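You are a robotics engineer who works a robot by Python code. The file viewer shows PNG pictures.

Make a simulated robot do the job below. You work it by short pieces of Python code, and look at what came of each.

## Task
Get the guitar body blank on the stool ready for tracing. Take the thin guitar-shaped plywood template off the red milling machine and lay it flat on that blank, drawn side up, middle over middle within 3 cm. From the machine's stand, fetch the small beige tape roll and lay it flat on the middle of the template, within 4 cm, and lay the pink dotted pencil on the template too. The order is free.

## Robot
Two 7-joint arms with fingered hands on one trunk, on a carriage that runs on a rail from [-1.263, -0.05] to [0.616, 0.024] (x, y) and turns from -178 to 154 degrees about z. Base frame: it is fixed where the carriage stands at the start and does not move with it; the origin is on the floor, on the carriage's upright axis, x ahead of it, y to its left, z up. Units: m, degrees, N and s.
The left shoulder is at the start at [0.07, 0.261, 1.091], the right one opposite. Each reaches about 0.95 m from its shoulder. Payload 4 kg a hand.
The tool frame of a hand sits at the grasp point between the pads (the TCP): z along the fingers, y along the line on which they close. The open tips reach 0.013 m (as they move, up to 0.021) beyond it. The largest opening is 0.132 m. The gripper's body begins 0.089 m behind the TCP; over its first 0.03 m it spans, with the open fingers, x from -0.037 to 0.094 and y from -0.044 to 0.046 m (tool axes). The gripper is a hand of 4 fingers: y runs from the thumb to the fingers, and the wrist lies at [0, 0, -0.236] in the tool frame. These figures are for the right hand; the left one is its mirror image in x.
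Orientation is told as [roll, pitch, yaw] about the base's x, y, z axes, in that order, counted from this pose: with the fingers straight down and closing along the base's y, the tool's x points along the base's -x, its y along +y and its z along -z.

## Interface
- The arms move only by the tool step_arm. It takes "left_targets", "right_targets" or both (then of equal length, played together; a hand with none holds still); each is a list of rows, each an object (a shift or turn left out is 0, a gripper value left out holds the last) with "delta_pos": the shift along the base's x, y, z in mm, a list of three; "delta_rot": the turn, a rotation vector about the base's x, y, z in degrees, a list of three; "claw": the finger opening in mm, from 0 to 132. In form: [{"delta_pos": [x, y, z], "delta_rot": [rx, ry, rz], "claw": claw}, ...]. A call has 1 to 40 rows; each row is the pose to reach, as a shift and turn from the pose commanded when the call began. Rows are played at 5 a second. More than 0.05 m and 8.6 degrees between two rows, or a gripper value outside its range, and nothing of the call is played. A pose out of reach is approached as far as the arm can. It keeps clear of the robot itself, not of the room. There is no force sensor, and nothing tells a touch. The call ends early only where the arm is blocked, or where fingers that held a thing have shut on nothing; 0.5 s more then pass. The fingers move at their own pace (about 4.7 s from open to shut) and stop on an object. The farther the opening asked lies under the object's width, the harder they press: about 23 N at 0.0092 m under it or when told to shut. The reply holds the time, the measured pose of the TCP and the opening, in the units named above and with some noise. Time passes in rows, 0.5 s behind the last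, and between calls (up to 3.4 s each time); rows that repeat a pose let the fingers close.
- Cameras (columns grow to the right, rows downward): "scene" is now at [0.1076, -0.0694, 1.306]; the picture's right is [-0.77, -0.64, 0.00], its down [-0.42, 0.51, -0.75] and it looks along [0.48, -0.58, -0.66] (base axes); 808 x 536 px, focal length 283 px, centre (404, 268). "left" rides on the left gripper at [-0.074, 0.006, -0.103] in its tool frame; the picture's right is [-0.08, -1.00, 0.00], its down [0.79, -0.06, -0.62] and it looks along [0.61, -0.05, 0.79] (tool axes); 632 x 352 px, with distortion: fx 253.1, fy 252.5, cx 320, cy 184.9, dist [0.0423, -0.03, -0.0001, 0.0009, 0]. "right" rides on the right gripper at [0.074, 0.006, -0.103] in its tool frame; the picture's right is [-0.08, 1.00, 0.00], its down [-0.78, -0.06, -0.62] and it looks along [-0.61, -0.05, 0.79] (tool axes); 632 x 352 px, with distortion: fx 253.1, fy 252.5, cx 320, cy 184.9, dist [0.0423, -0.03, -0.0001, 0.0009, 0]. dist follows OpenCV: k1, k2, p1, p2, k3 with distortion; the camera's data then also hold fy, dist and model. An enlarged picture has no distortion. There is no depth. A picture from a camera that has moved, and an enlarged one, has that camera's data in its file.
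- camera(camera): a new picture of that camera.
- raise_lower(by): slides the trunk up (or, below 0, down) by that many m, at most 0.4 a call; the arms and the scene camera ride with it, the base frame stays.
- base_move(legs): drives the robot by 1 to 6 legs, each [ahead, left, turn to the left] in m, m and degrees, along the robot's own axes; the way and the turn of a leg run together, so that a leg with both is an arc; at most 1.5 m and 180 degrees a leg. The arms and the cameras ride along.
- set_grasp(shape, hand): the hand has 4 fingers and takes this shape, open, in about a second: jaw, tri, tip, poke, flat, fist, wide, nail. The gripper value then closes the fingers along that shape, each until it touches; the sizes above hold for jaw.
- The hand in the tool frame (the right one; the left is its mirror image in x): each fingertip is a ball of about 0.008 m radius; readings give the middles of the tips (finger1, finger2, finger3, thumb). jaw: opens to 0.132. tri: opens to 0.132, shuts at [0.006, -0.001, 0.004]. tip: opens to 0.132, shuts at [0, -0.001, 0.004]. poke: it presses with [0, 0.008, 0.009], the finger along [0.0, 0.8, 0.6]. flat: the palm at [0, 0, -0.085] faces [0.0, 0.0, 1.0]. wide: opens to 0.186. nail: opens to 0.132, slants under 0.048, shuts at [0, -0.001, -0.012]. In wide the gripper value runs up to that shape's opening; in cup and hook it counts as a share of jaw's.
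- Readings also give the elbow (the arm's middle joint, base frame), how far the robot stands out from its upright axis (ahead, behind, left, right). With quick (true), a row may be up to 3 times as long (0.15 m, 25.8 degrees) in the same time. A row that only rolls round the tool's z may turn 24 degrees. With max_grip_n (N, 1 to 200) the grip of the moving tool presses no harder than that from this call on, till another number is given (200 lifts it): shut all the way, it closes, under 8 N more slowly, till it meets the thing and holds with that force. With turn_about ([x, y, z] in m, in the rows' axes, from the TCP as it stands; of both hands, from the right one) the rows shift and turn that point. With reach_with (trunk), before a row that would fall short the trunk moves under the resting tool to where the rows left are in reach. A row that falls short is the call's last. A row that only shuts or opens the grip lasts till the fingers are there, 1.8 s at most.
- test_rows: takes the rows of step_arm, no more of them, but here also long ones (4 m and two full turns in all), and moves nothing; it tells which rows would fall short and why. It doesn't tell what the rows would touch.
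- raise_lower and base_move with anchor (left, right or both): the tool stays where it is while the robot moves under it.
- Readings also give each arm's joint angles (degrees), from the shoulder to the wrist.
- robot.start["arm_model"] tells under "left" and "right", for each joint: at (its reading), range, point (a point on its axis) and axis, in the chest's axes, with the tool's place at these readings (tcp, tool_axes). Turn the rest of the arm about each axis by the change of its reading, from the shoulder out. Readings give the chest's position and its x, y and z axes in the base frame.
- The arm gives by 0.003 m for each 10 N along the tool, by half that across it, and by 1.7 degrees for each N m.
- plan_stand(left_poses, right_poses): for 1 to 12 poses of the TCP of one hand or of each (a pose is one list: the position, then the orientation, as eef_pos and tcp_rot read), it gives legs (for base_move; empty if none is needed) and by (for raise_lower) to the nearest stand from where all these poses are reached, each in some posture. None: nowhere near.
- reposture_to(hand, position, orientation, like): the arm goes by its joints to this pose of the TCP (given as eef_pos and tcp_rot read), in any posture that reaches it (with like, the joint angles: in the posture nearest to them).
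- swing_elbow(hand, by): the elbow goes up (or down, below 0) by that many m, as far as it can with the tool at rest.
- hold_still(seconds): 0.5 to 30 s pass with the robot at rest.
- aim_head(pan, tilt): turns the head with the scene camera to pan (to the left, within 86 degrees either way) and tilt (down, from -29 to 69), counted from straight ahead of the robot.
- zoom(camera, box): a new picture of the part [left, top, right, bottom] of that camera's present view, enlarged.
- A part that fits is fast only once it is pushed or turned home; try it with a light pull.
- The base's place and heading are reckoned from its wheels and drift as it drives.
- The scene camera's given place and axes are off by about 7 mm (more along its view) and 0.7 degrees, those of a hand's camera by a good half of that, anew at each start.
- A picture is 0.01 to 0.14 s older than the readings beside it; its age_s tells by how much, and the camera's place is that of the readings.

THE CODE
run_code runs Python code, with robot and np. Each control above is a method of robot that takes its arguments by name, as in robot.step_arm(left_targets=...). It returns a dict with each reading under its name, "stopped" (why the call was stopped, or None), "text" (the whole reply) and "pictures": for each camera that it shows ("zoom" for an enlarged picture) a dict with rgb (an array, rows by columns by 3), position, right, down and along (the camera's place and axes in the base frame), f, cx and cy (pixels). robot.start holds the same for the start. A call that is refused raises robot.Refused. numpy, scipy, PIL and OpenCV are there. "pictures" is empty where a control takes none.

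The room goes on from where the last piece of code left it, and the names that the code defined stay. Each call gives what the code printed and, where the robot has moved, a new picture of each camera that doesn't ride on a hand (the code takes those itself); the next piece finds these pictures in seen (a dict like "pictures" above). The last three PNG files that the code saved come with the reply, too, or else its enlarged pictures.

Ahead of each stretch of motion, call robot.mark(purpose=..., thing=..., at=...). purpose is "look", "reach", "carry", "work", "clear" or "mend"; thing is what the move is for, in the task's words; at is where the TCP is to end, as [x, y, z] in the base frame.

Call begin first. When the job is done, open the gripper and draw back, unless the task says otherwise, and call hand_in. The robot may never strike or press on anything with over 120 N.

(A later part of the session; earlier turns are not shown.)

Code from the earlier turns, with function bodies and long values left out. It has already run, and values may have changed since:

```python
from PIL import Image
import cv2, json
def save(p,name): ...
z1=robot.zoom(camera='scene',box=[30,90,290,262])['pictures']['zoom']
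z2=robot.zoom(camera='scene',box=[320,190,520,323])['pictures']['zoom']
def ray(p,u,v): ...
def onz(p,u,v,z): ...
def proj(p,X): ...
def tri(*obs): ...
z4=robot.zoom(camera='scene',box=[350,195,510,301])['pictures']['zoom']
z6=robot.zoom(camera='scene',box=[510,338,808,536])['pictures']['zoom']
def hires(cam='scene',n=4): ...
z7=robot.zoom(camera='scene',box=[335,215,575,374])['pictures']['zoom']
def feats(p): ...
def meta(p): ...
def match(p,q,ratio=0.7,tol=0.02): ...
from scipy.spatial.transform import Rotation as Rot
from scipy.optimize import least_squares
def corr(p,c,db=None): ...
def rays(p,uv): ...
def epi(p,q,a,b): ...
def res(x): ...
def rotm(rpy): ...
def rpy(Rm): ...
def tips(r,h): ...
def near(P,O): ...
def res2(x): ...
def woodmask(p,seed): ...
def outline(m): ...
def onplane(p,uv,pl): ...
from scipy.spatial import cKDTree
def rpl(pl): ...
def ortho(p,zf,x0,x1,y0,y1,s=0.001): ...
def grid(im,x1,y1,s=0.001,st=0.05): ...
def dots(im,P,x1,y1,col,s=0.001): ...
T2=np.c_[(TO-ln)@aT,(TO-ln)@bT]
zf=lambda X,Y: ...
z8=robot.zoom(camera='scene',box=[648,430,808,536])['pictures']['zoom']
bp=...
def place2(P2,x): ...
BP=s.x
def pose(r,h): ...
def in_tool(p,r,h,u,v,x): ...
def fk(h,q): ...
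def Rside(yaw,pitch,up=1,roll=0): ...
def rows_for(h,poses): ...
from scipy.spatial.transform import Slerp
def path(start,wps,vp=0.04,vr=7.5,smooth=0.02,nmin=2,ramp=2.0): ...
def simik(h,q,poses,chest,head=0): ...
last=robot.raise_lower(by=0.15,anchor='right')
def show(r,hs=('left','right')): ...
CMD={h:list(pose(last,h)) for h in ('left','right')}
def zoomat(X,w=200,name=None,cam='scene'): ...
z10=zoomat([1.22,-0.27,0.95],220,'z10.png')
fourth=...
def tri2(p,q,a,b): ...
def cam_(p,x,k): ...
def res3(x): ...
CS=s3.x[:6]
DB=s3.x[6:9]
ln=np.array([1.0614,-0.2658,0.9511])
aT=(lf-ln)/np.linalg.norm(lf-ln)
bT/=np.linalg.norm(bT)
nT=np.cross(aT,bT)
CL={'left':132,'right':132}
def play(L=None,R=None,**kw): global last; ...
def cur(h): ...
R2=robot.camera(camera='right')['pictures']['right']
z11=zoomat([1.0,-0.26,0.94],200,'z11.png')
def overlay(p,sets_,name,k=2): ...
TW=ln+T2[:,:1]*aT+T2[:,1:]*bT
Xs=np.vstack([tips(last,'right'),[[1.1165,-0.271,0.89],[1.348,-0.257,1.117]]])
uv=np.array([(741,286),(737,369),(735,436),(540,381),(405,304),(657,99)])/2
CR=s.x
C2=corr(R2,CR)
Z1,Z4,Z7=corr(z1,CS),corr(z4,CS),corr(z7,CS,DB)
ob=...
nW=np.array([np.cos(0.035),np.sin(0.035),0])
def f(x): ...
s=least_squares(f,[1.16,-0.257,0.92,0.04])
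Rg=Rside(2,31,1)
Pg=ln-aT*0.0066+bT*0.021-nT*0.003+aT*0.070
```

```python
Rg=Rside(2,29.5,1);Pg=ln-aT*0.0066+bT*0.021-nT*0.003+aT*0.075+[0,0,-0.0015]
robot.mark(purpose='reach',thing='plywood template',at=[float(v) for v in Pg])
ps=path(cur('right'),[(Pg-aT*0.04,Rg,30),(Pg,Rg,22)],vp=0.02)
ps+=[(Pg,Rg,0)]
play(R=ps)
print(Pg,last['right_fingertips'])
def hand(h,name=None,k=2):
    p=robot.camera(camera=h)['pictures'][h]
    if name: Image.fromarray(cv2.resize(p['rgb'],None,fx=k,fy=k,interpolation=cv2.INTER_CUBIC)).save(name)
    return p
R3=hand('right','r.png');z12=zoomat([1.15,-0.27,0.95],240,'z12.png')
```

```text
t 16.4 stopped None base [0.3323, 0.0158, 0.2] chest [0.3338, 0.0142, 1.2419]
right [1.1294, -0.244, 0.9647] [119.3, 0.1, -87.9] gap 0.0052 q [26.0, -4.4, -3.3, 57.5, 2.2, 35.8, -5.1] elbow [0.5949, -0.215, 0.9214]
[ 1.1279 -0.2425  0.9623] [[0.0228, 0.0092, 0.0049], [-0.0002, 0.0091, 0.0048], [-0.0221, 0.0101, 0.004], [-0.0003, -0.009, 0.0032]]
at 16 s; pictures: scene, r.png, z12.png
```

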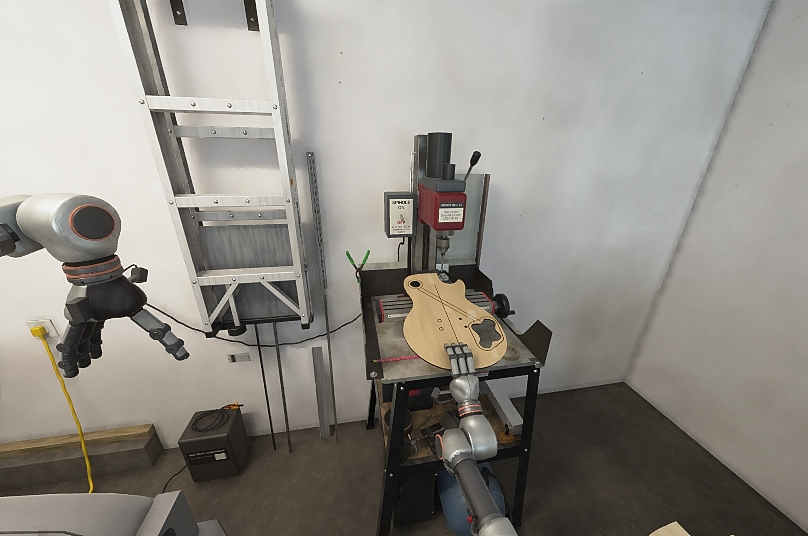

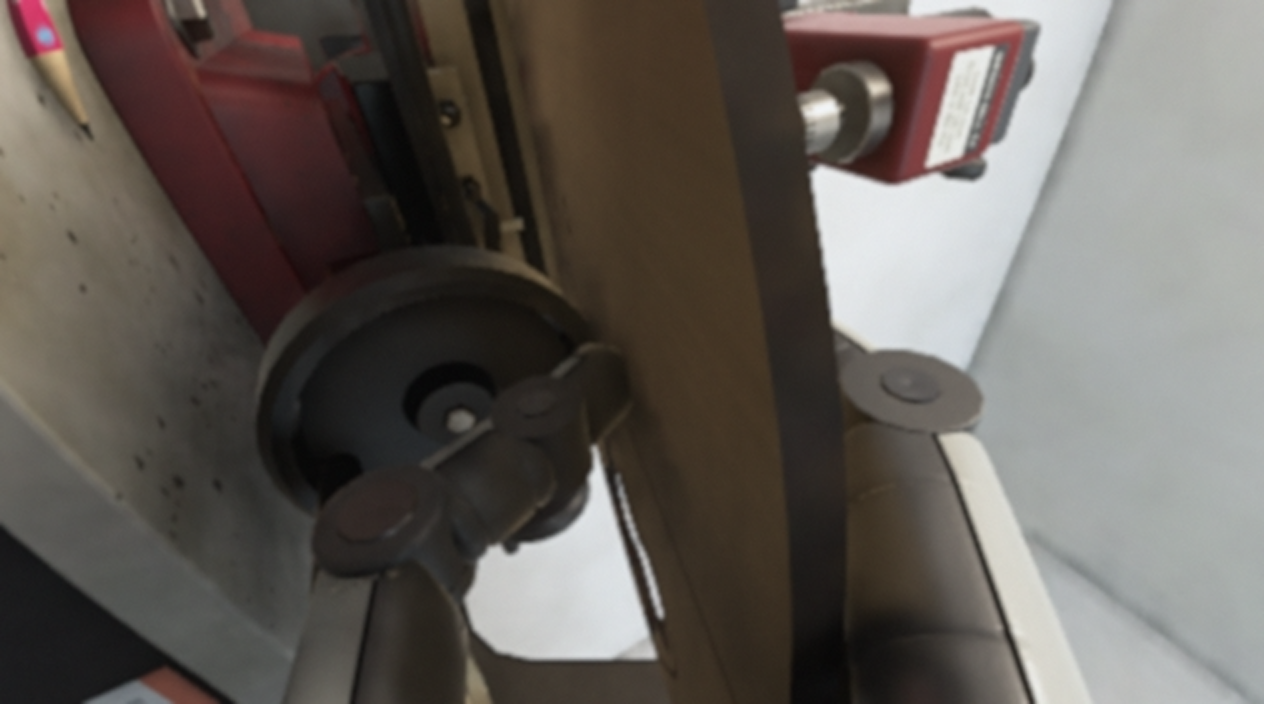

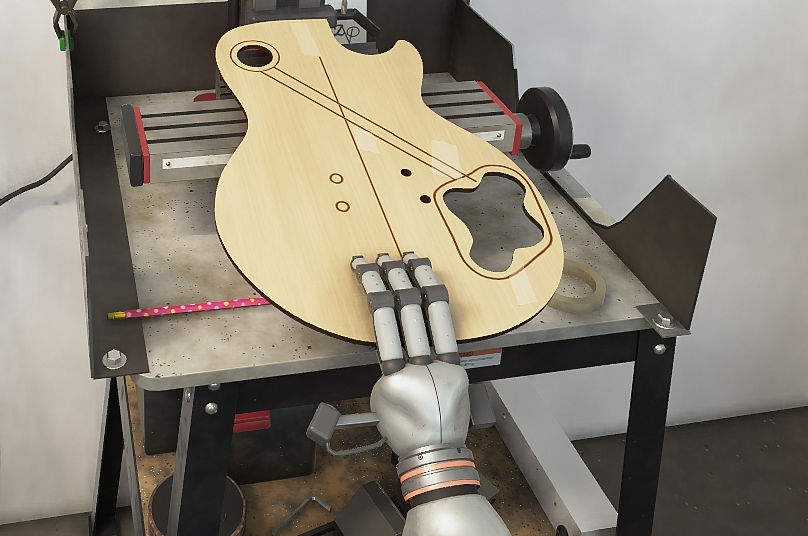

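```python
g_r=last
robot.mark(purpose='carry',thing='plywood template',at=[0.255,-0.63,0.82])
play(R=path(cur('right'),[(Pg+[-0.006,0,0.035],Rg,0),(Pg+[-0.035,0,0.048],Rg,0)],vp=0.012))
print(last['right_fingertips'])
R4=hand('right','r.png');z13=zoomat([1.15,-0.27,0.98],240,'z13.png')
```

```text
t 19.1 stopped None base [0.3322, 0.0158, 0.2] chest [0.3335, 0.0131, 1.2414]
right [1.0929, -0.2407, 1.013] [119.3, 0.0, -87.9] gap 0.0048 q [18.6, -6.0, -2.2, 76.6, -2.1, 23.8, -3.3] elbow [0.5495, -0.208, 0.9023]
[[0.0228, 0.0092, 0.0049], [-0.0002, 0.0091, 0.0048], [-0.0221, 0.0101, 0.004], [-0.0003, -0.009, 0.0032]]
at 19 s; pictures: scene, r.png, z13.png
```

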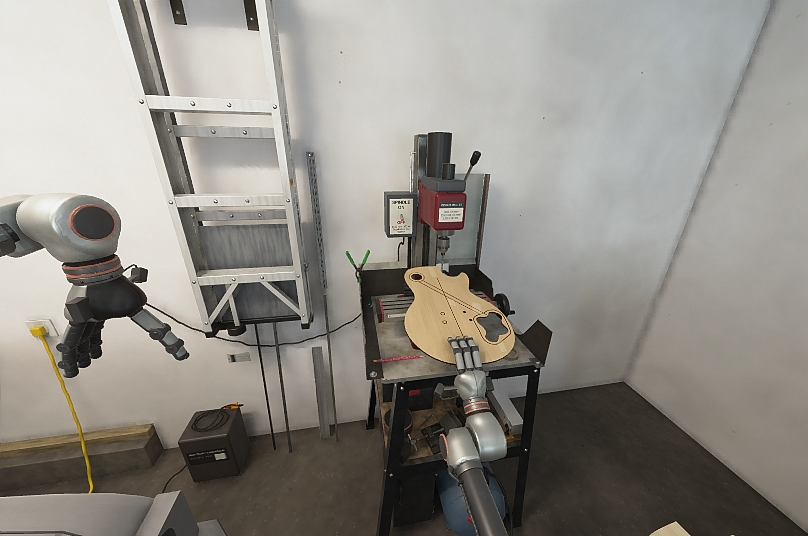

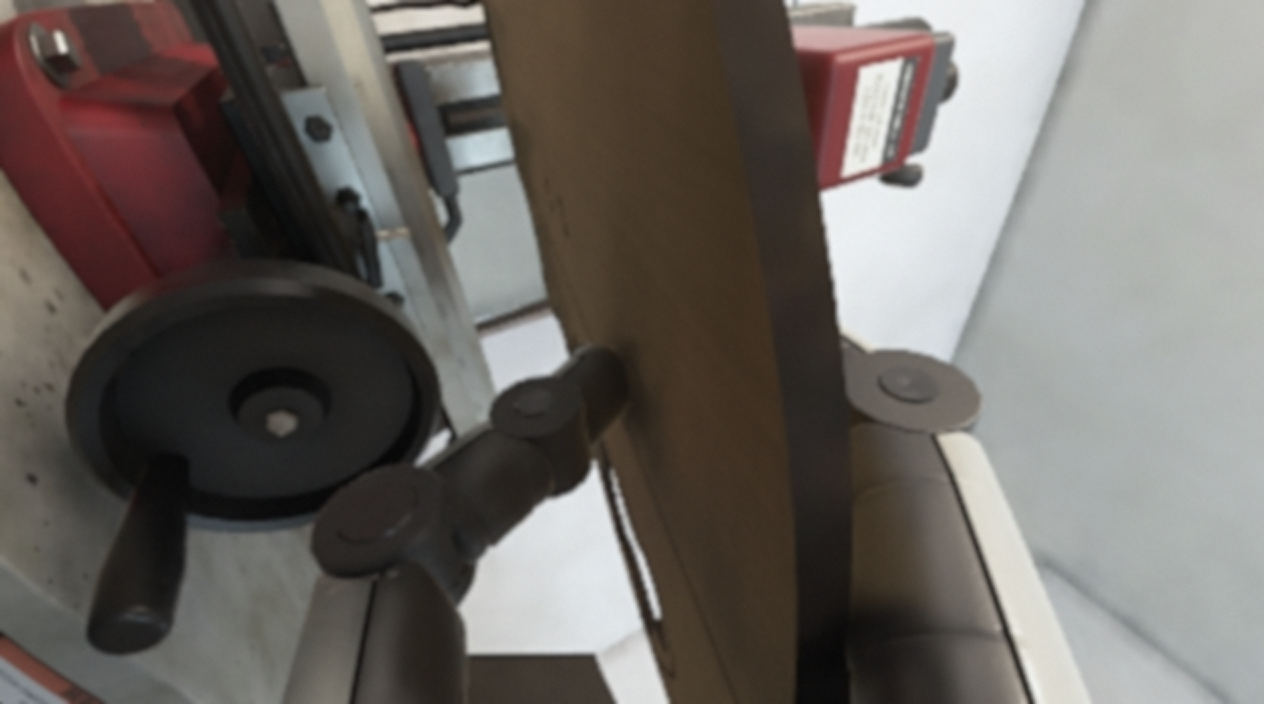

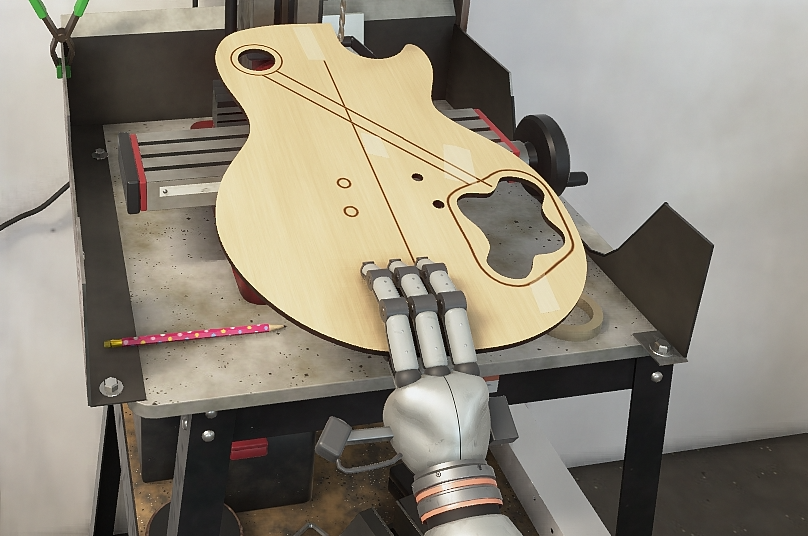

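```python
robot.mark(purpose='carry',thing='plywood template',at=[0.256,-0.632,0.82])
play(R=path(cur('right'),[([0.99,-0.262,1.05],Rside(4,23,1),0)],vp=0.025))
def base(legs,**kw):
    global last
    last=robot.base_move(legs=legs,**kw);show(last)
    for h in CMD: CMD[h]=list(pose(last,h))
    extra=[l for l in last['text'].split('\n') if l.split(':')[0] not in last]
    if extra: print(extra)
if last['right_finger_gap']>0.003 and not last['stopped']:
    z14=zoomat([1.15,-0.27,0.98],300,'z14.png')
    base([[-0.44,-0.017,-15]])
    last=robot.aim_head(pan=-36,tilt=42)
    R5=hand('right','r.png',1)
```

```text
t 20.8 stopped None base [0.3323, 0.0158, 0.2] chest [0.3335, 0.0131, 1.2414]
right [0.9905, -0.2608, 1.051] [113.2, 0.2, -86.2] gap 0.0048 q [2.5, -2.2, -4.1, 107.2, -7.0, 3.4, 5.2] elbow [0.4519, -0.2294, 0.8715]
t 24.0 stopped None base [-0.0837, -0.0001, -15.6] chest [-0.0831, -0.0035, 1.2401]
left [0.5955, 0.217, 1.1649] [-0.2, 0.0, -15.6] gap 0.1316 q [113.2, 52.9, -101.3, 73.6, -78.7, 100.9, -69.5] elbow [0.3518, 0.4343, 1.3351]
right [0.4759, -0.4443, 1.0504] [113.1, 0.3, -101.9] gap 0.0051 q [2.5, -2.2, -4.1, 107.0, -7.0, 3.7, 5.2] elbow [-0.0371, -0.2716, 0.8713]
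at 25 s; pictures: scene, z14.png, r.png
```

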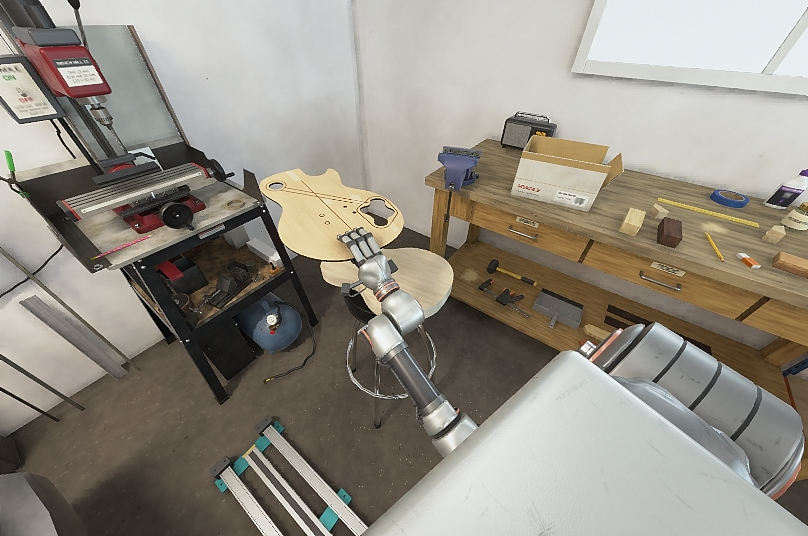

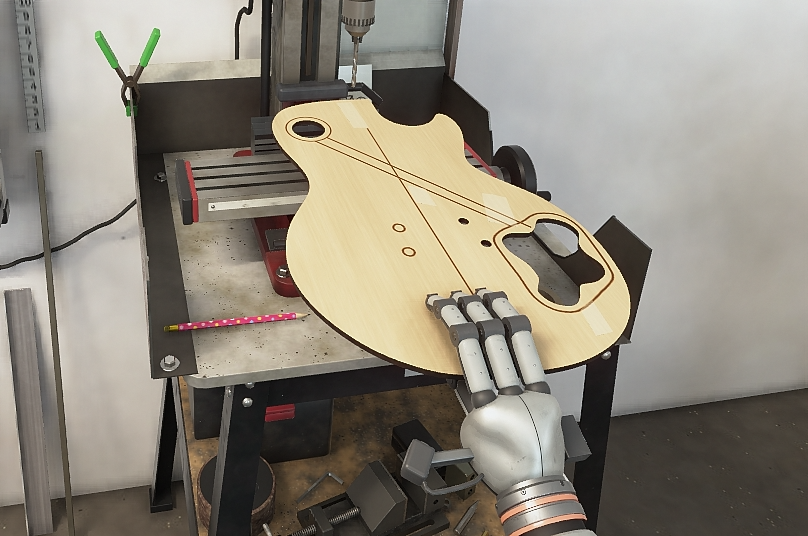

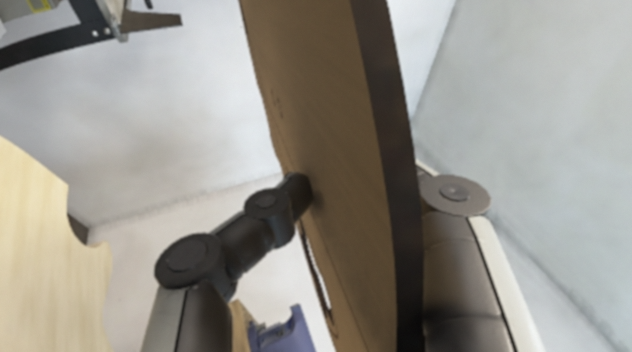

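```python
def onpl(p,uv,P0,n):
    d=rays(p,uv);o=p['position'];return o+d*(((P0-o)@n)/(d@n))[:,None]
def woodmask(p,seed,close=5):
    im=p['rgb'].astype(int)
    m=((im[...,0]>150)&(im[...,0]-im[...,2]>40)&(im[...,1]>125)&(im[...,0]-im[...,1]<60)).astype(np.uint8)
    m=cv2.morphologyEx(m,cv2.MORPH_OPEN,np.ones((3,3)));m=cv2.morphologyEx(m,cv2.MORPH_CLOSE,np.ones((close,close)))
    n,lab=cv2.connectedComponents(m); return (lab==lab[int(seed[1]),int(seed[0])]).astype(np.uint8)
Z10=corr(z10,CS,DB)
nT2=nT+np.array([0,-0.003,0]);nT2/=np.linalg.norm(nT2)
W=onpl(Z10,outline(woodmask(z10,(300,230))),ln,nT2);T2=np.c_[(W-ln)@aT,(W-ln)@bT];midT=(T2.min(0)+T2.max(0))/2;T2c=T2-midT
print(T2.min(0),T2.max(0))
LM={k:((onpl(Z10,[fourth[k]],ln,nT2)[0]-ln)@np.stack([aT,bT],1))-midT for k in ['line_near','line_far','hole1','hole2','c1','c2']}
T3=np.c_[T2c,np.zeros(len(T2c))]
RT0=np.stack([aT,bT,nT],1);PT0=ln+RT0[:,:2]@midT
Ph,Rh=pose(g_r,'right');inR=Rh.T@RT0;inP=Rh.T@(PT0-Ph)
Ph,Rh=pose(last,'right');Pt=Ph+Rh@inP;Rt=Rh@inR
z15=zoomat(Pt,170,'z15.png');Z15=corr(z15,CS)
def fitT(Z,Pt,Rt,pts):
    def f(x):
        Rm=Rot.from_rotvec(x[3:]).as_matrix()@Rt
        return cKDTree(proj(Z,Pt+x[:3]+T3@Rm.T)).query(pts)[0]
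    s=least_squares(f,np.zeros(6),loss='cauchy',f_scale=3,x_scale=[.01]*3+[.03]*3)
    s=least_squares(f,s.x,loss='cauchy',f_scale=1,x_scale=[.01]*3+[.03]*3)
    return Pt+s.x[:3],Rot.from_rotvec(s.x[3:]).as_matrix()@Rt,np.median(s.fun)
P2,Rt2,e=fitT(Z15,Pt,Rt,outline(woodmask(z15,proj(Z15,Pt+Rt@[0,0.07,0])[0])))
print(Pt,Rot.from_matrix(Rt).as_euler('xyz',degrees=True));print(P2,Rot.from_matrix(Rt2).as_euler('xyz',degrees=True),e)
overlay(Z15,[((P2+T3@Rt2.T)[::8],(255,0,0),0.001),(tips(last,'right'),(0,255,0),0.008)],'z15.png',1)
Z2,Z6,Z8=corr(z2,CS),corr(z6,CS),corr(z8,CS,DB)
Xc,e=tri((Z2,165,121),(Z6,173,44),(Z8,296,216));ZB=Xc[2]
BO=np.array([onz(Z2,u,v,ZB) for u,v in bp]+[onz(Z8,u,v,ZB) for u,v in [(614,283),(700,323),(800,393),(660,380),(630,408),(560,394),(480,356),(400,300),(200,257),(140,303),(113,360),(150,462)]])
s=least_squares(lambda x: cKDTree(place2(T2c*x[3:5],x)).query(BO[:,:2])[0],BP,x_scale=[.01,.01,1,.02,.02]);BP=s.x;print(BP,ZB)
BW=np.c_[place2(T2c,BP),np.full(len(T2c),ZB)]
z16=zoomat([0.47,-0.6,0.8],170);overlay(corr(z16,CS),[(BW[::8],(255,0,0),0.001)],'z16.png',1)
z17=zoomat([1.25,-0.27,0.92],240,'z17.png')
H4=hires()
```

```text
[-0.007  -0.1605] [0.4424 0.1705]
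[ 0.6154 -0.4891  1.0714] [  0.1879  -7.1264 -12.0447]
[ 0.6173 -0.4893  1.0691] [ -0.1125  -6.2467 -11.7419] 0.8161245082485727
[ 0.5031 -0.6039 10.8283  0.9989  0.9968] 0.8142223559752894
at 25 s; pictures: z15.png, z16.png, z17.png
```

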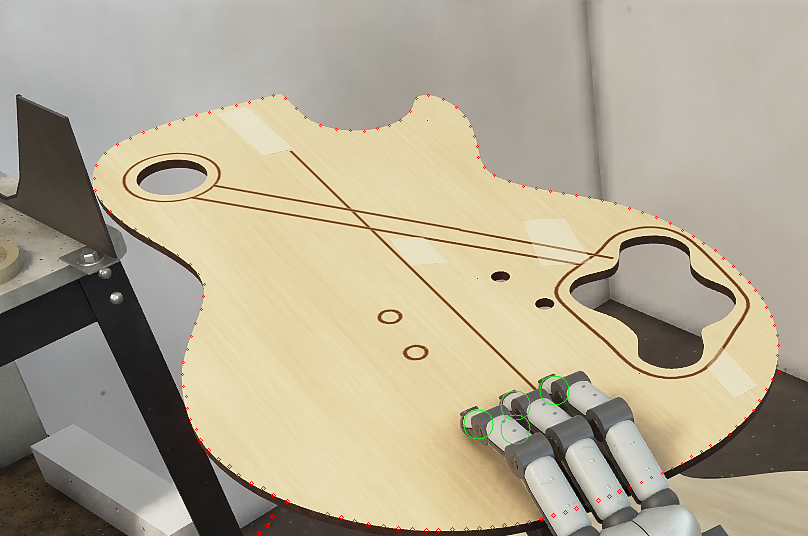

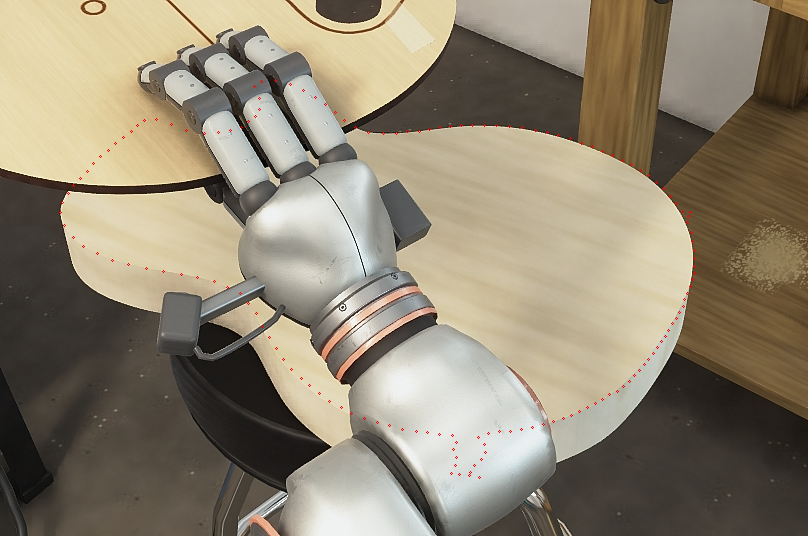

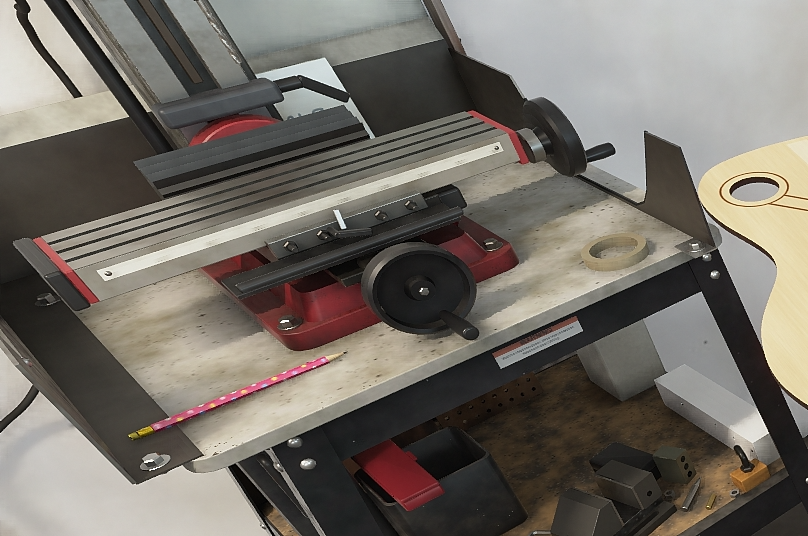

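```python
W=onpl(Z7,outline(woodmask(z7,(300,220))),ln,nT2);T2=np.c_[(W-ln)@aT,(W-ln)@bT];old=midT.copy();midT=(T2.min(0)+T2.max(0))/2;T2c=T2-midT;T3=np.c_[T2c,np.zeros(len(T2c))]
LM={k:v+old-midT for k,v in LM.items()};print(T2.min(0),T2.max(0))
P2,Rt2,e=fitT(Z15,P2+Rt2[:,:2]@(midT-old),Rt2,outline(woodmask(z15,proj(Z15,Pt+Rt@[0,0.07,0])[0])));print(P2,Rot.from_matrix(Rt2).as_euler('xyz',degrees=True),e)
inR=Rh.T@Rt2;inP=Rh.T@(P2-Ph);print('tcp in template',-inR.T@inP)
s=least_squares(lambda x: cKDTree(place2(T2c*x[3:5],x)).query(BO[:,:2])[0],BP,x_scale=[.01,.01,1,.02,.02]);BP=s.x;print(BP,ZB)
BW=np.c_[place2(T2c,BP),np.full(len(T2c),ZB)]
RB=Rot.from_euler('z',BP[2],degrees=True).as_matrix();aB,bB=RB[:,0],RB[:,1];PB=np.r_[BP[:2],ZB]
Rpl=RB@inR.T;Ppl=PB+[0,0,0.006]-0.103*aB-Rpl@inP;print(Ppl,rpy(Rpl))
ps=path(cur('right'),[(Ppl+[0.005,0.005,0.09],Rpl,0),(Ppl+[0,0,0.018],Rpl,0,0.02)],vp=0.028,ramp=3)
t=robot.test_rows(right_targets=rows_for('right',ps+[(Ppl,Rpl,0),(Ppl-0.105*aB,Rside(BP[2],8),30)]));print(t['text'])
if 'every row is in reach' in t['text'] and abs(Ppl[2]-0.817)<0.006:
    robot.mark(purpose='carry',thing='plywood template',at=[float(v) for v in Ppl])
    play(R=ps)
    R6=hand('right');Ph,Rh=pose(last,'right');Pt=Ph+Rh@inP;Rt=Rh@inR
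    overlay(corr(R6,CR),[(BW[::4],(255,0,0),0.0005),(tips(last,'right'),(0,255,0),0.008)],'r.png')
    z18=zoomat([0.4,-0.62,0.82],220);overlay(corr(z18,CS),[(BW[::8],(255,0,0),0.001),((Pt+T3@Rt.T)[::8],(0,0,255),0.001)],'z18.png',1)
```

```text
[-0.0068 -0.1605] [0.4434 0.1582]
[ 0.6171 -0.4958  1.0686] [ -0.1616  -6.2782 -11.7051] 0.8699108837994439
tcp in template [-0.1503  0.0216 -0.0014]
[ 0.5047 -0.6092 10.7249  0.9952  0.9984] 0.8142223559752894
[ 0.2518 -0.6351  0.8188] [106.9211   0.4385 -79.5016]
every row is in reach
right fingertips at the last pose, as now bent (base frame): [[0.147, -0.632, 0.827], [0.153, -0.655, 0.827], [0.156, -0.677, 0.829], [0.153, -0.654, 0.809]]
t 29.3 stopped None base [-0.0838, -0.0001, -15.6] chest [-0.084, -0.0037, 1.2413]
right [0.2512, -0.636, 0.8369] [106.9, -0.1, -79.6] gap 0.0051 q [-13.4, 41.3, -11.6, 66.6, 10.1, 64.2, 30.0] elbow [-0.1859, -0.4982, 0.9568]
at 29 s; pictures: scene, r.png, z18.png
```

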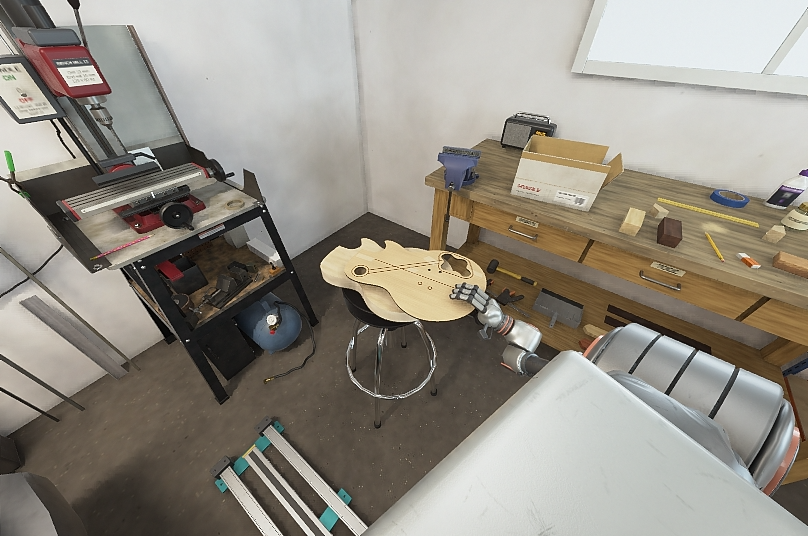

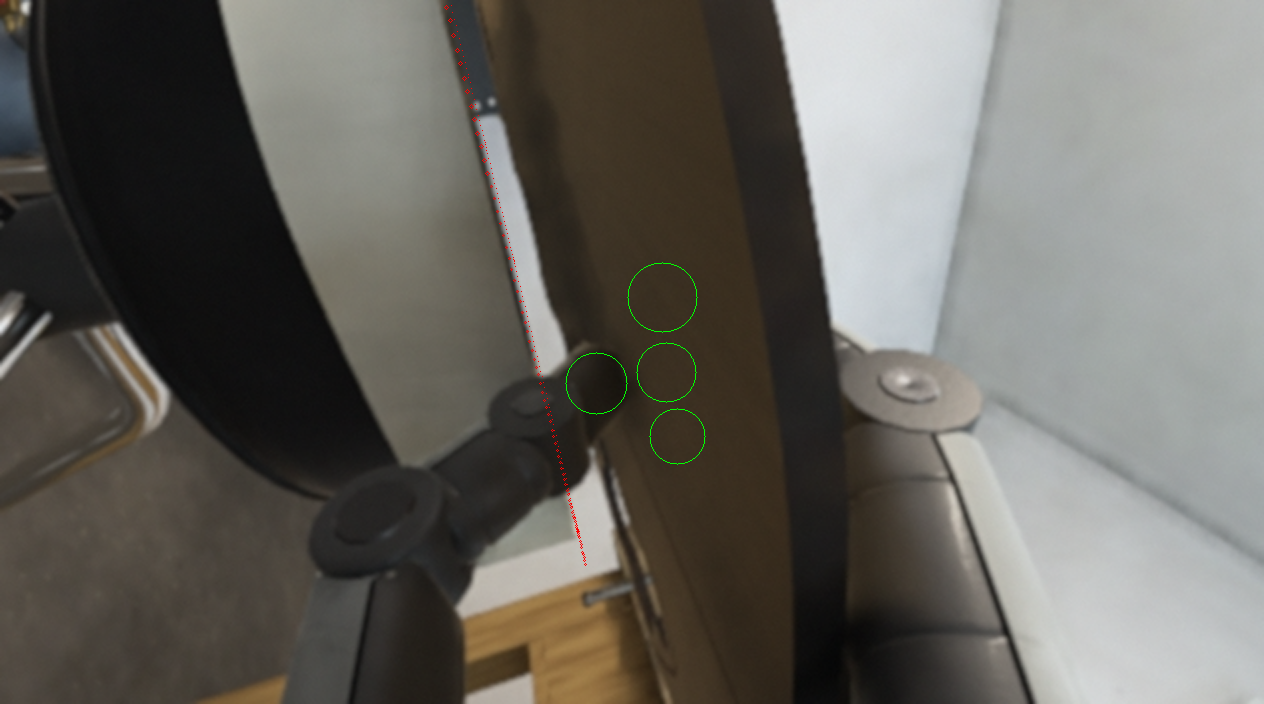

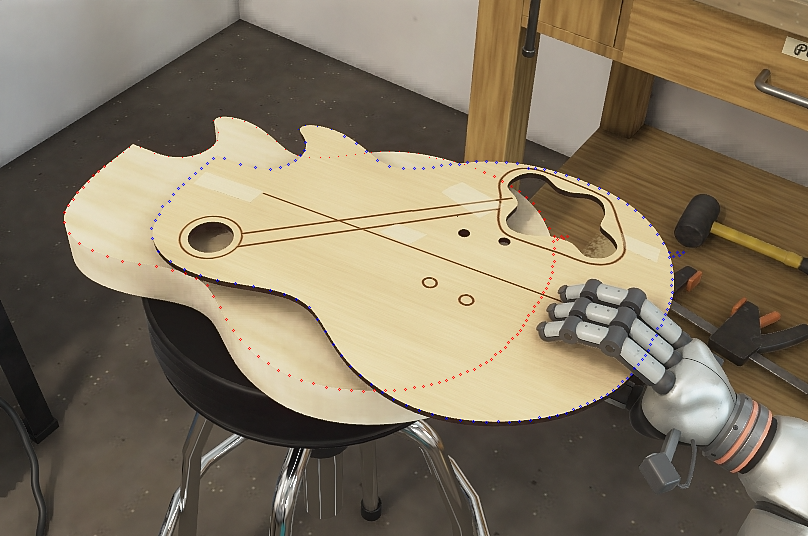

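```python
# centre of mass of the template from its mask
g=np.mgrid[-0.23:0.23:0.001,-0.165:0.165:0.001].reshape(2,-1).T
uv=proj(Z7,ln+(g+midT)@np.stack([aT,bT])).astype(int);mk=woodmask(z7,(300,220),7)[uv[:,1],uv[:,0]]>0;COM=g[mk].mean(0);print('com',COM)
Pd=Ppl+[0,0,-0.002]
robot.mark(purpose='carry',thing='plywood template',at=[float(v) for v in Pd])
play(R=path(cur('right'),[(Pd,Rpl,0)],vp=0.008))
Pback=Pd-0.106*aB
robot.mark(purpose='clear',thing='plywood template',at=[float(v) for v in Pback])
play(R=[(Pd,Rpl,26)]+path((Pd,Rpl,26),[(Pback-bB*(0.0216-COM[1]),Rpl,26)],vp=0.025))
print(last['right_fingertips'],tips(last,'right'))
R7=hand('right');Pt=PB+[0,0,0.006]-0.103*aB
overlay(corr(R7,CR),[(BW[::4],(255,0,0),0.0005),((Pt+T3@RB.T)[::4],(0,0,255),0.0003),(tips(last,'right'),(0,255,0),0.008)],'r.png')
z19=zoomat([0.4,-0.62,0.82],220);overlay(corr(z19,CS),[(BW[::8],(255,0,0),0.001),((Pt+T3@RB.T)[::8],(0,0,255),0.001)],'z19.png',1)
```

```text
com [-0.0152  0.0091]
t 30.7 stopped None base [-0.0838, -0.0001, -15.6] chest [-0.0841, -0.0036, 1.2413]
right [0.2531, -0.6356, 0.8177] [106.9, 0.5, -79.6] gap 0.0051 q [-10.5, 39.9, -14.2, 61.1, 10.0, 67.3, 30.0] elbow [-0.1695, -0.4877, 0.9501]
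t 34.0 stopped None base [-0.0838, -0.0001, -15.6] chest [-0.0844, -0.0032, 1.2413]
right [0.1512, -0.6698, 0.8188] [106.9, 0.5, -79.6] gap 0.0244 q [-19.8, 43.8, -10.3, 57.0, 12.7, 78.9, 31.6] elbow [-0.2141, -0.4992, 0.9769]
[[0.0231, 0.0213, 0.0051], [0.0, 0.0195, 0.0062], [-0.0224, 0.0202, 0.0047], [-0.0001, -0.0236, 0.0036]] [[ 0.1458 -0.6475  0.8409]
 [ 0.1515 -0.6699  0.8393]
 [ 0.1539 -0.6923  0.8393]
 [ 0.1613 -0.6679  0.7973]]
at 34 s; pictures: scene, r.png, z19.png
```

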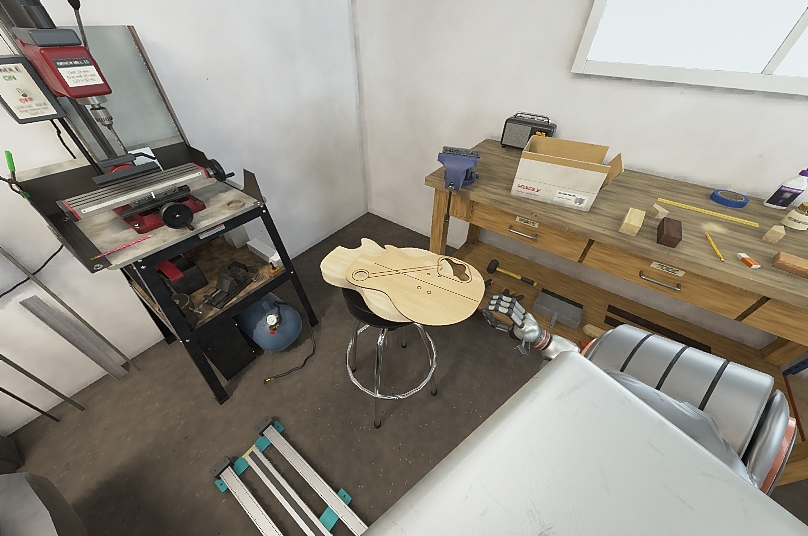

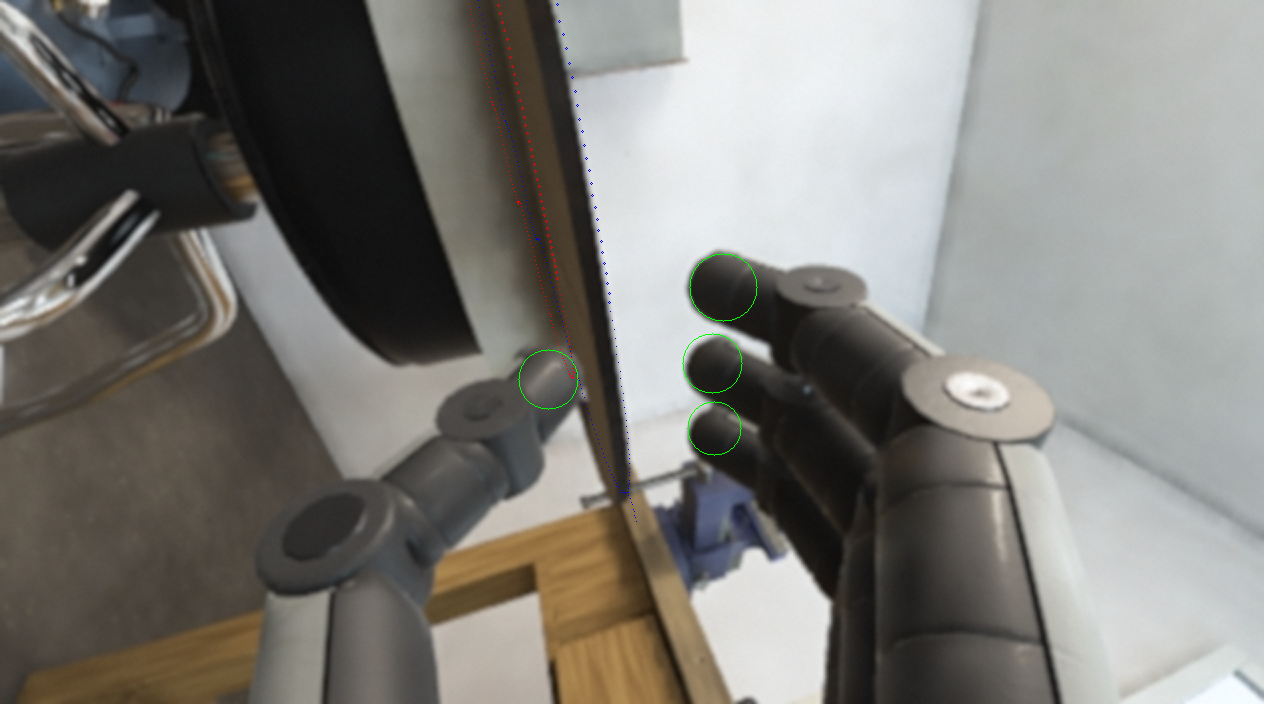

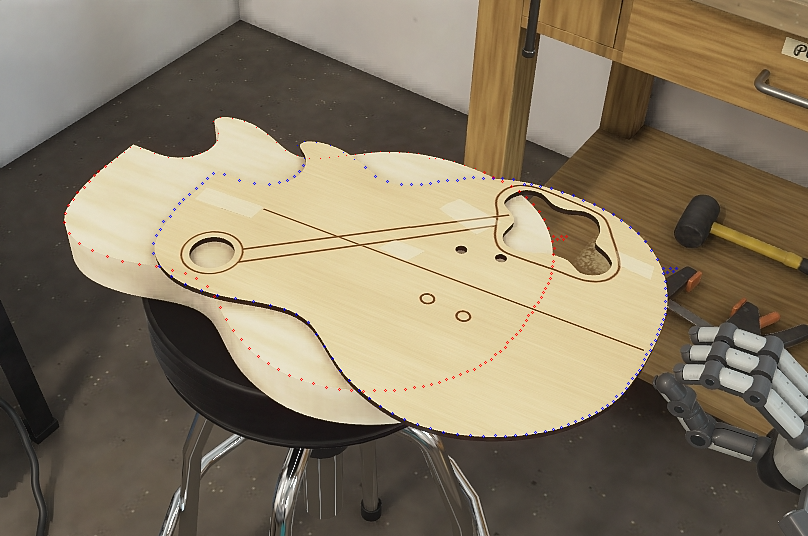

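```python
P0=CMD['right'][0]+[0,0,0.019]+0.002*bB;P1=P0+0.110*aB
robot.mark(purpose='work',thing='plywood template',at=[float(v) for v in P1])
play(R=path(cur('right'),[(P0,Rpl,26,0.01),(P0+0.015*aB,Rpl,26,0.007),(P1,Rpl,26,0.011)]))
print(tips(last,'right'))
R8=hand('right','r.png')
z20=zoomat([0.46,-0.61,0.82],170);save(z20,'z20.png');overlay(corr(z20,CS),[(BW[::8],(255,0,0),0.001),((PB+[0,0,0.006]+np.c_[np.array(list(LM.values())),np.zeros(6)]@RB.T),(0,0,255),0.003)],'t.png',1)
```

```text
t 37.5 stopped None base [-0.0838, -0.0001, -15.6] chest [-0.0844, -0.0034, 1.2413]
right [0.2588, -0.6466, 0.835] [106.8, 0.5, -79.6] gap 0.0251 q [-10.8, 41.5, -13.0, 63.4, 10.3, 65.3, 31.4] elbow [-0.1734, -0.5006, 0.9575]
[[ 0.2534 -0.6243  0.8571]
 [ 0.2591 -0.6467  0.8555]
 [ 0.2616 -0.6691  0.8555]
 [ 0.2698 -0.6438  0.8135]]
at 37 s; pictures: scene, r.png, z20.png, t.png
```

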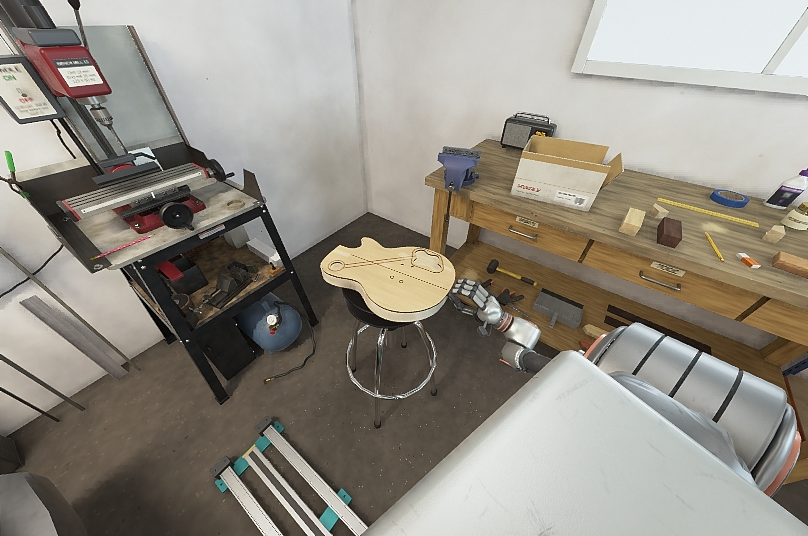

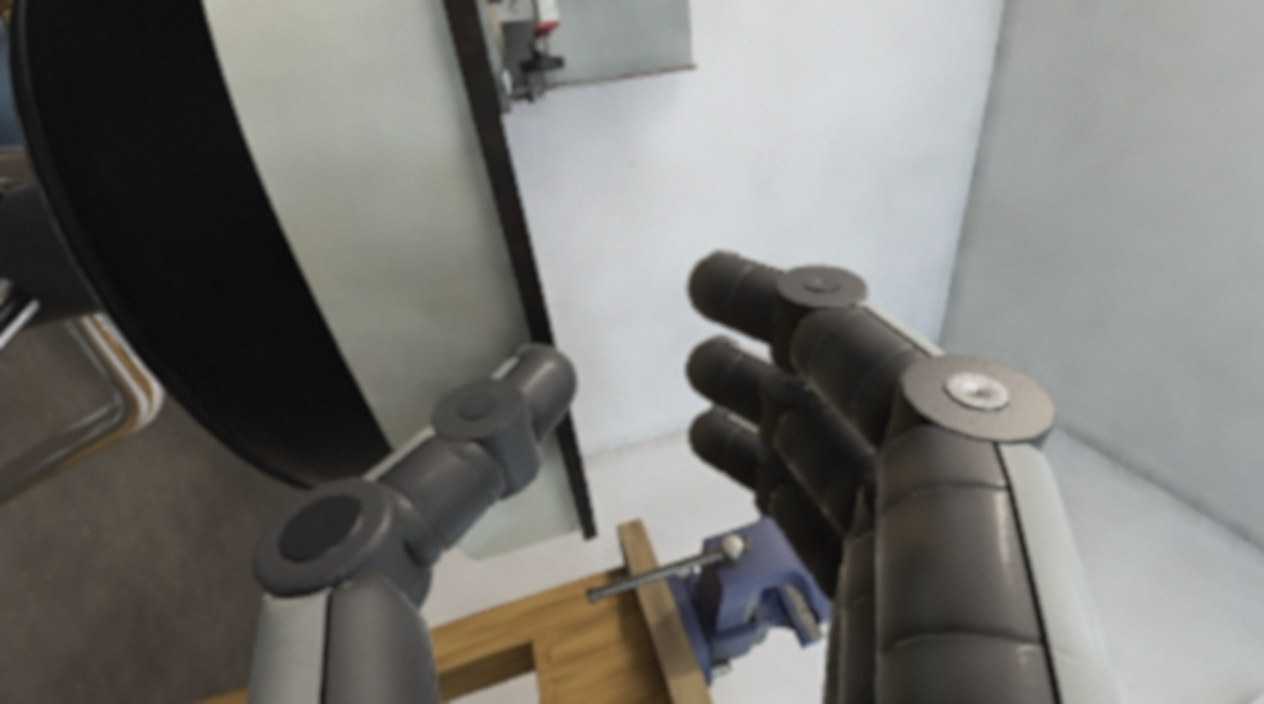

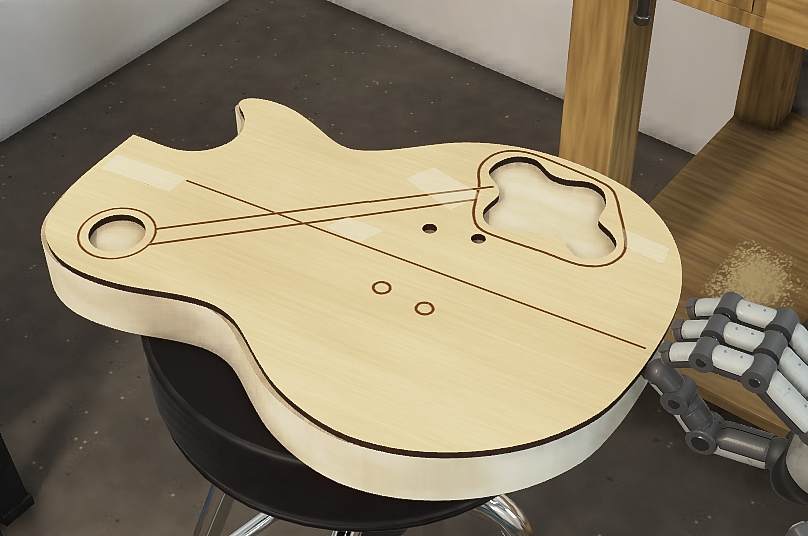

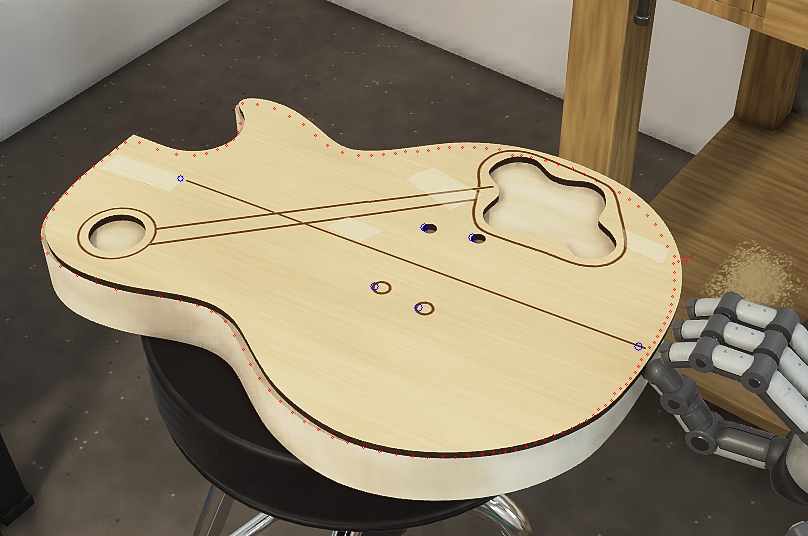

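```python
Z17=corr(z17,CS);Z14=corr(z14,CS,DB);Z20=corr(z20,CS)
obs={'line_near':(646,348),'line_far':(187,180),'hole1':(429,228.5),'hole2':(478,238.5),'c1':(381.5,287.5),'c2':(425,308.5)}
for k,uv in obs.items(): print(k,(onz(Z20,*uv,ZB+0.006)[:2]-place2(LM[k],BP)))
print('screws',tri((Z17,107,274),(Z10,172,204),(Z7,183,203)),tri((Z17,497,148),(Z10,533,173),(Z7,535,182)))
print('pen',tri((Z17,347,352),(Z14,309,314),(Z7,313,344),(corr(R3,CR),90/2,138/2)),tri((Z17,129,437),(Z14,165,329),(Z7,118,358)))
print('base bolts',tri((Z17,288,322),(Z14,282,270)),onz(Z17,490,243,0.893))
for z in (0.88,0.885):
    print(z,[onz(Z4,u,v,z) for u,v in [(577,390),(665,392),(621,374),(622,407)]],[onz(Z17,u,v,z) for u,v in [(581,257),(647,241)]],onz(Z10,650,338,z))
robot.mark(purpose='reach',thing='pink dotted pencil',at=[1.207,-0.1,0.875])
last=robot.set_grasp(shape='nail',hand='left');print(last['left_fingertips'],last['left_finger_gap']);CL['left']=132
```

```text
line_near [-0.0042 -0.0023]
line_far [-0.0053 -0.0021]
hole1 [-0.0034 -0.0015]
hole2 [-0.004  -0.0014]
c1 [-0.0041 -0.0025]
c2 [-0.0044 -0.002 ]
screws (array([ 1.2818, -0.0677,  0.9928]), [0.0008, 0.0007, 0.0008]) (array([ 1.2971, -0.4203,  0.992 ]), [0.0004, 0.0007, 0.001])
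pen (array([ 1.2189, -0.1812,  0.8698]), [0.0014, 0.0005, 0.002, 0.0016]) (array([ 1.1996, -0.0019,  0.8814]), [0.0007, 0.0008, 0.0003])
base bolts (array([ 1.2778, -0.1573,  0.8951]), [0.0007, 0.0007]) [ 1.2962 -0.3672  0.893 ]
0.88 [array([ 1.2042, -0.4265,  0.88  ]), array([ 1.1916, -0.4996,  0.88  ]), array([ 1.2348, -0.4771,  0.88  ]), array([ 1.165 , -0.4514,  0.88  ])] [array([ 1.2082, -0.4272,  0.88  ]), array([ 1.1849, -0.4971,  0.88  ])] [ 1.1825 -0.4973  0.88  ]
0.885 [array([ 1.1928, -0.422 ,  0.885 ]), array([ 1.1803, -0.4943,  0.885 ]), array([ 1.223 , -0.4721,  0.885 ]), array([ 1.1539, -0.4466,  0.885 ])] [array([ 1.198 , -0.4242,  0.885 ]), array([ 1.1749, -0.4935,  0.885 ])] [ 1.1767 -0.4932  0.885 ]
[[-0.023, 0.0995, -0.0102], [-0.0003, 0.0742, 0.0055], [0.0231, 0.0995, -0.0097], [-0.0006, -0.0758, 0.0028]] 0.1317
at 38 s; pictures: scene
```

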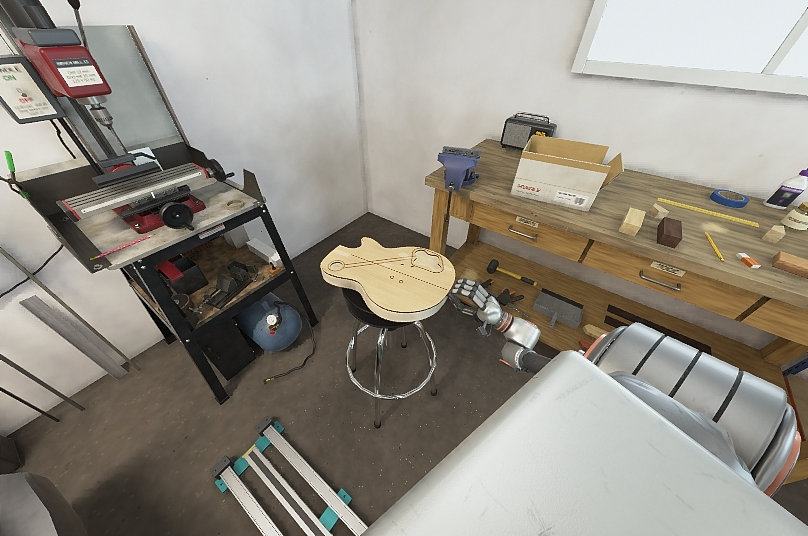

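```python
Rz=lambda a: Rot.from_euler('z',a,degrees=True).as_matrix()
def tonow(P,Rm,b):
    x,y,h=last['robot x, y, heading'];D=Rz(h-b[2]);return np.array([x,y,0])+D@(np.array(P)-[b[0],b[1],0]),D@Rm
B2=(0.6,0.0234,-8)
RL=rotm([0,0,94]);RR=rotm([0,0,-88])
PLr,RLr=tonow([1.12,-0.10,1.05],RL,B2);PRr,RRr=tonow([1.11,-0.44,1.05],RR,B2);print(PLr,rpy(RLr),PRr,rpy(RRr))
Pc=CMD['right'][0]
sl=Slerp([0,1],Rot.from_matrix([Rpl,RRr]))
psR=path(cur('right'),[(Pc-0.035*aB+[0,0,0.01],Rpl,26,0.02),(Pc+[-0.03,0.02,0.12],sl(0.25).as_matrix(),45),(PRr,RRr,95)])
psL=path(cur('left'),[(PLr,RLr,19)],nmin=len(psR));print(len(psR),len(psL))
print(robot.test_rows(left_targets=rows_for('left',psL+[(*tonow([1.21,-0.10,0.87],RL,B2),19)]),right_targets=rows_for('right',psR+[(*tonow([1.2,-0.462,0.88],RR,B2),95)]))['text'])
for h,ps in (('left',psL),('right',psR)):
    for q,el,e in simik(h,last[h+'_joint angles'],ps,np.array(last['chest position']),last['robot x, y, heading'][2])[::4]: print(h,q.round(),el,round(e,4))
```

```text
[ 0.4153 -0.1912  1.05  ] [ 0.   0.  86.4] [ 0.3604 -0.5269  1.05  ] [  0.    0.  -95.6]
18 18
right hand would fall short: row 14, 15, 16, 17, 18, 19 (row 14: joint 6, 7 at its end (1 is at the shoulder); short by 0.005 m and 2.0 degrees; another posture of the arm reaches the last pose; with reach_with the robot looks for a place from which the rows are in reach)
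left fingertips at the last pose, as now bent (base frame): [[0.405, -0.174, 0.881], [0.429, -0.199, 0.866], [0.402, -0.22, 0.881], [0.579, -0.208, 0.868]]
right fingertips at the last pose, as now bent (base frame): [[0.47, -0.54, 0.875], [0.467, -0.563, 0.874], [0.465, -0.586, 0.875], [0.424, -0.559, 0.876]]
left [ 113.   52. -101.   74.  -78.  100.  -68.] [0.3534 0.4323 1.3333] 0.0001
left [ 111.   46. -102.   83.  -76.   95.  -29.] [0.3742 0.3961 1.3358] 0.0
left [ 109.   35. -103.   87.  -74.   89.   11.] [0.3997 0.3285 1.3409] 0.0
left [ 108.   21. -105.   84.  -73.   84.   47.] [0.4132 0.2373 1.3424] 0.0
left [ 106.    6. -107.   76.  -71.   80.   77.] [0.4048 0.1432 1.3358] 0.0
right [-12.  42. -12.  64.  10.  65.  31.] [-0.1798 -0.5003  0.9587] 0.0001
right [-40.  52.   8.  99.  12.  35.  37.] [-0.2837 -0.5266  1.0485] 0.0001
right [-66.  65.  57. 132.  18.  -2.  52.] [-0.2932 -0.5776  1.1709] 0.2753
right [-63.  92.  55. 131.  71. -56.  35.] [-0.1439 -0.6433  1.244 ] 0.0001
right [-60. 121.  59. 111. 101. -78.  37.] [ 0.0209 -0.6193  1.3346] 0.0
at 38 s; pictures: scene
```

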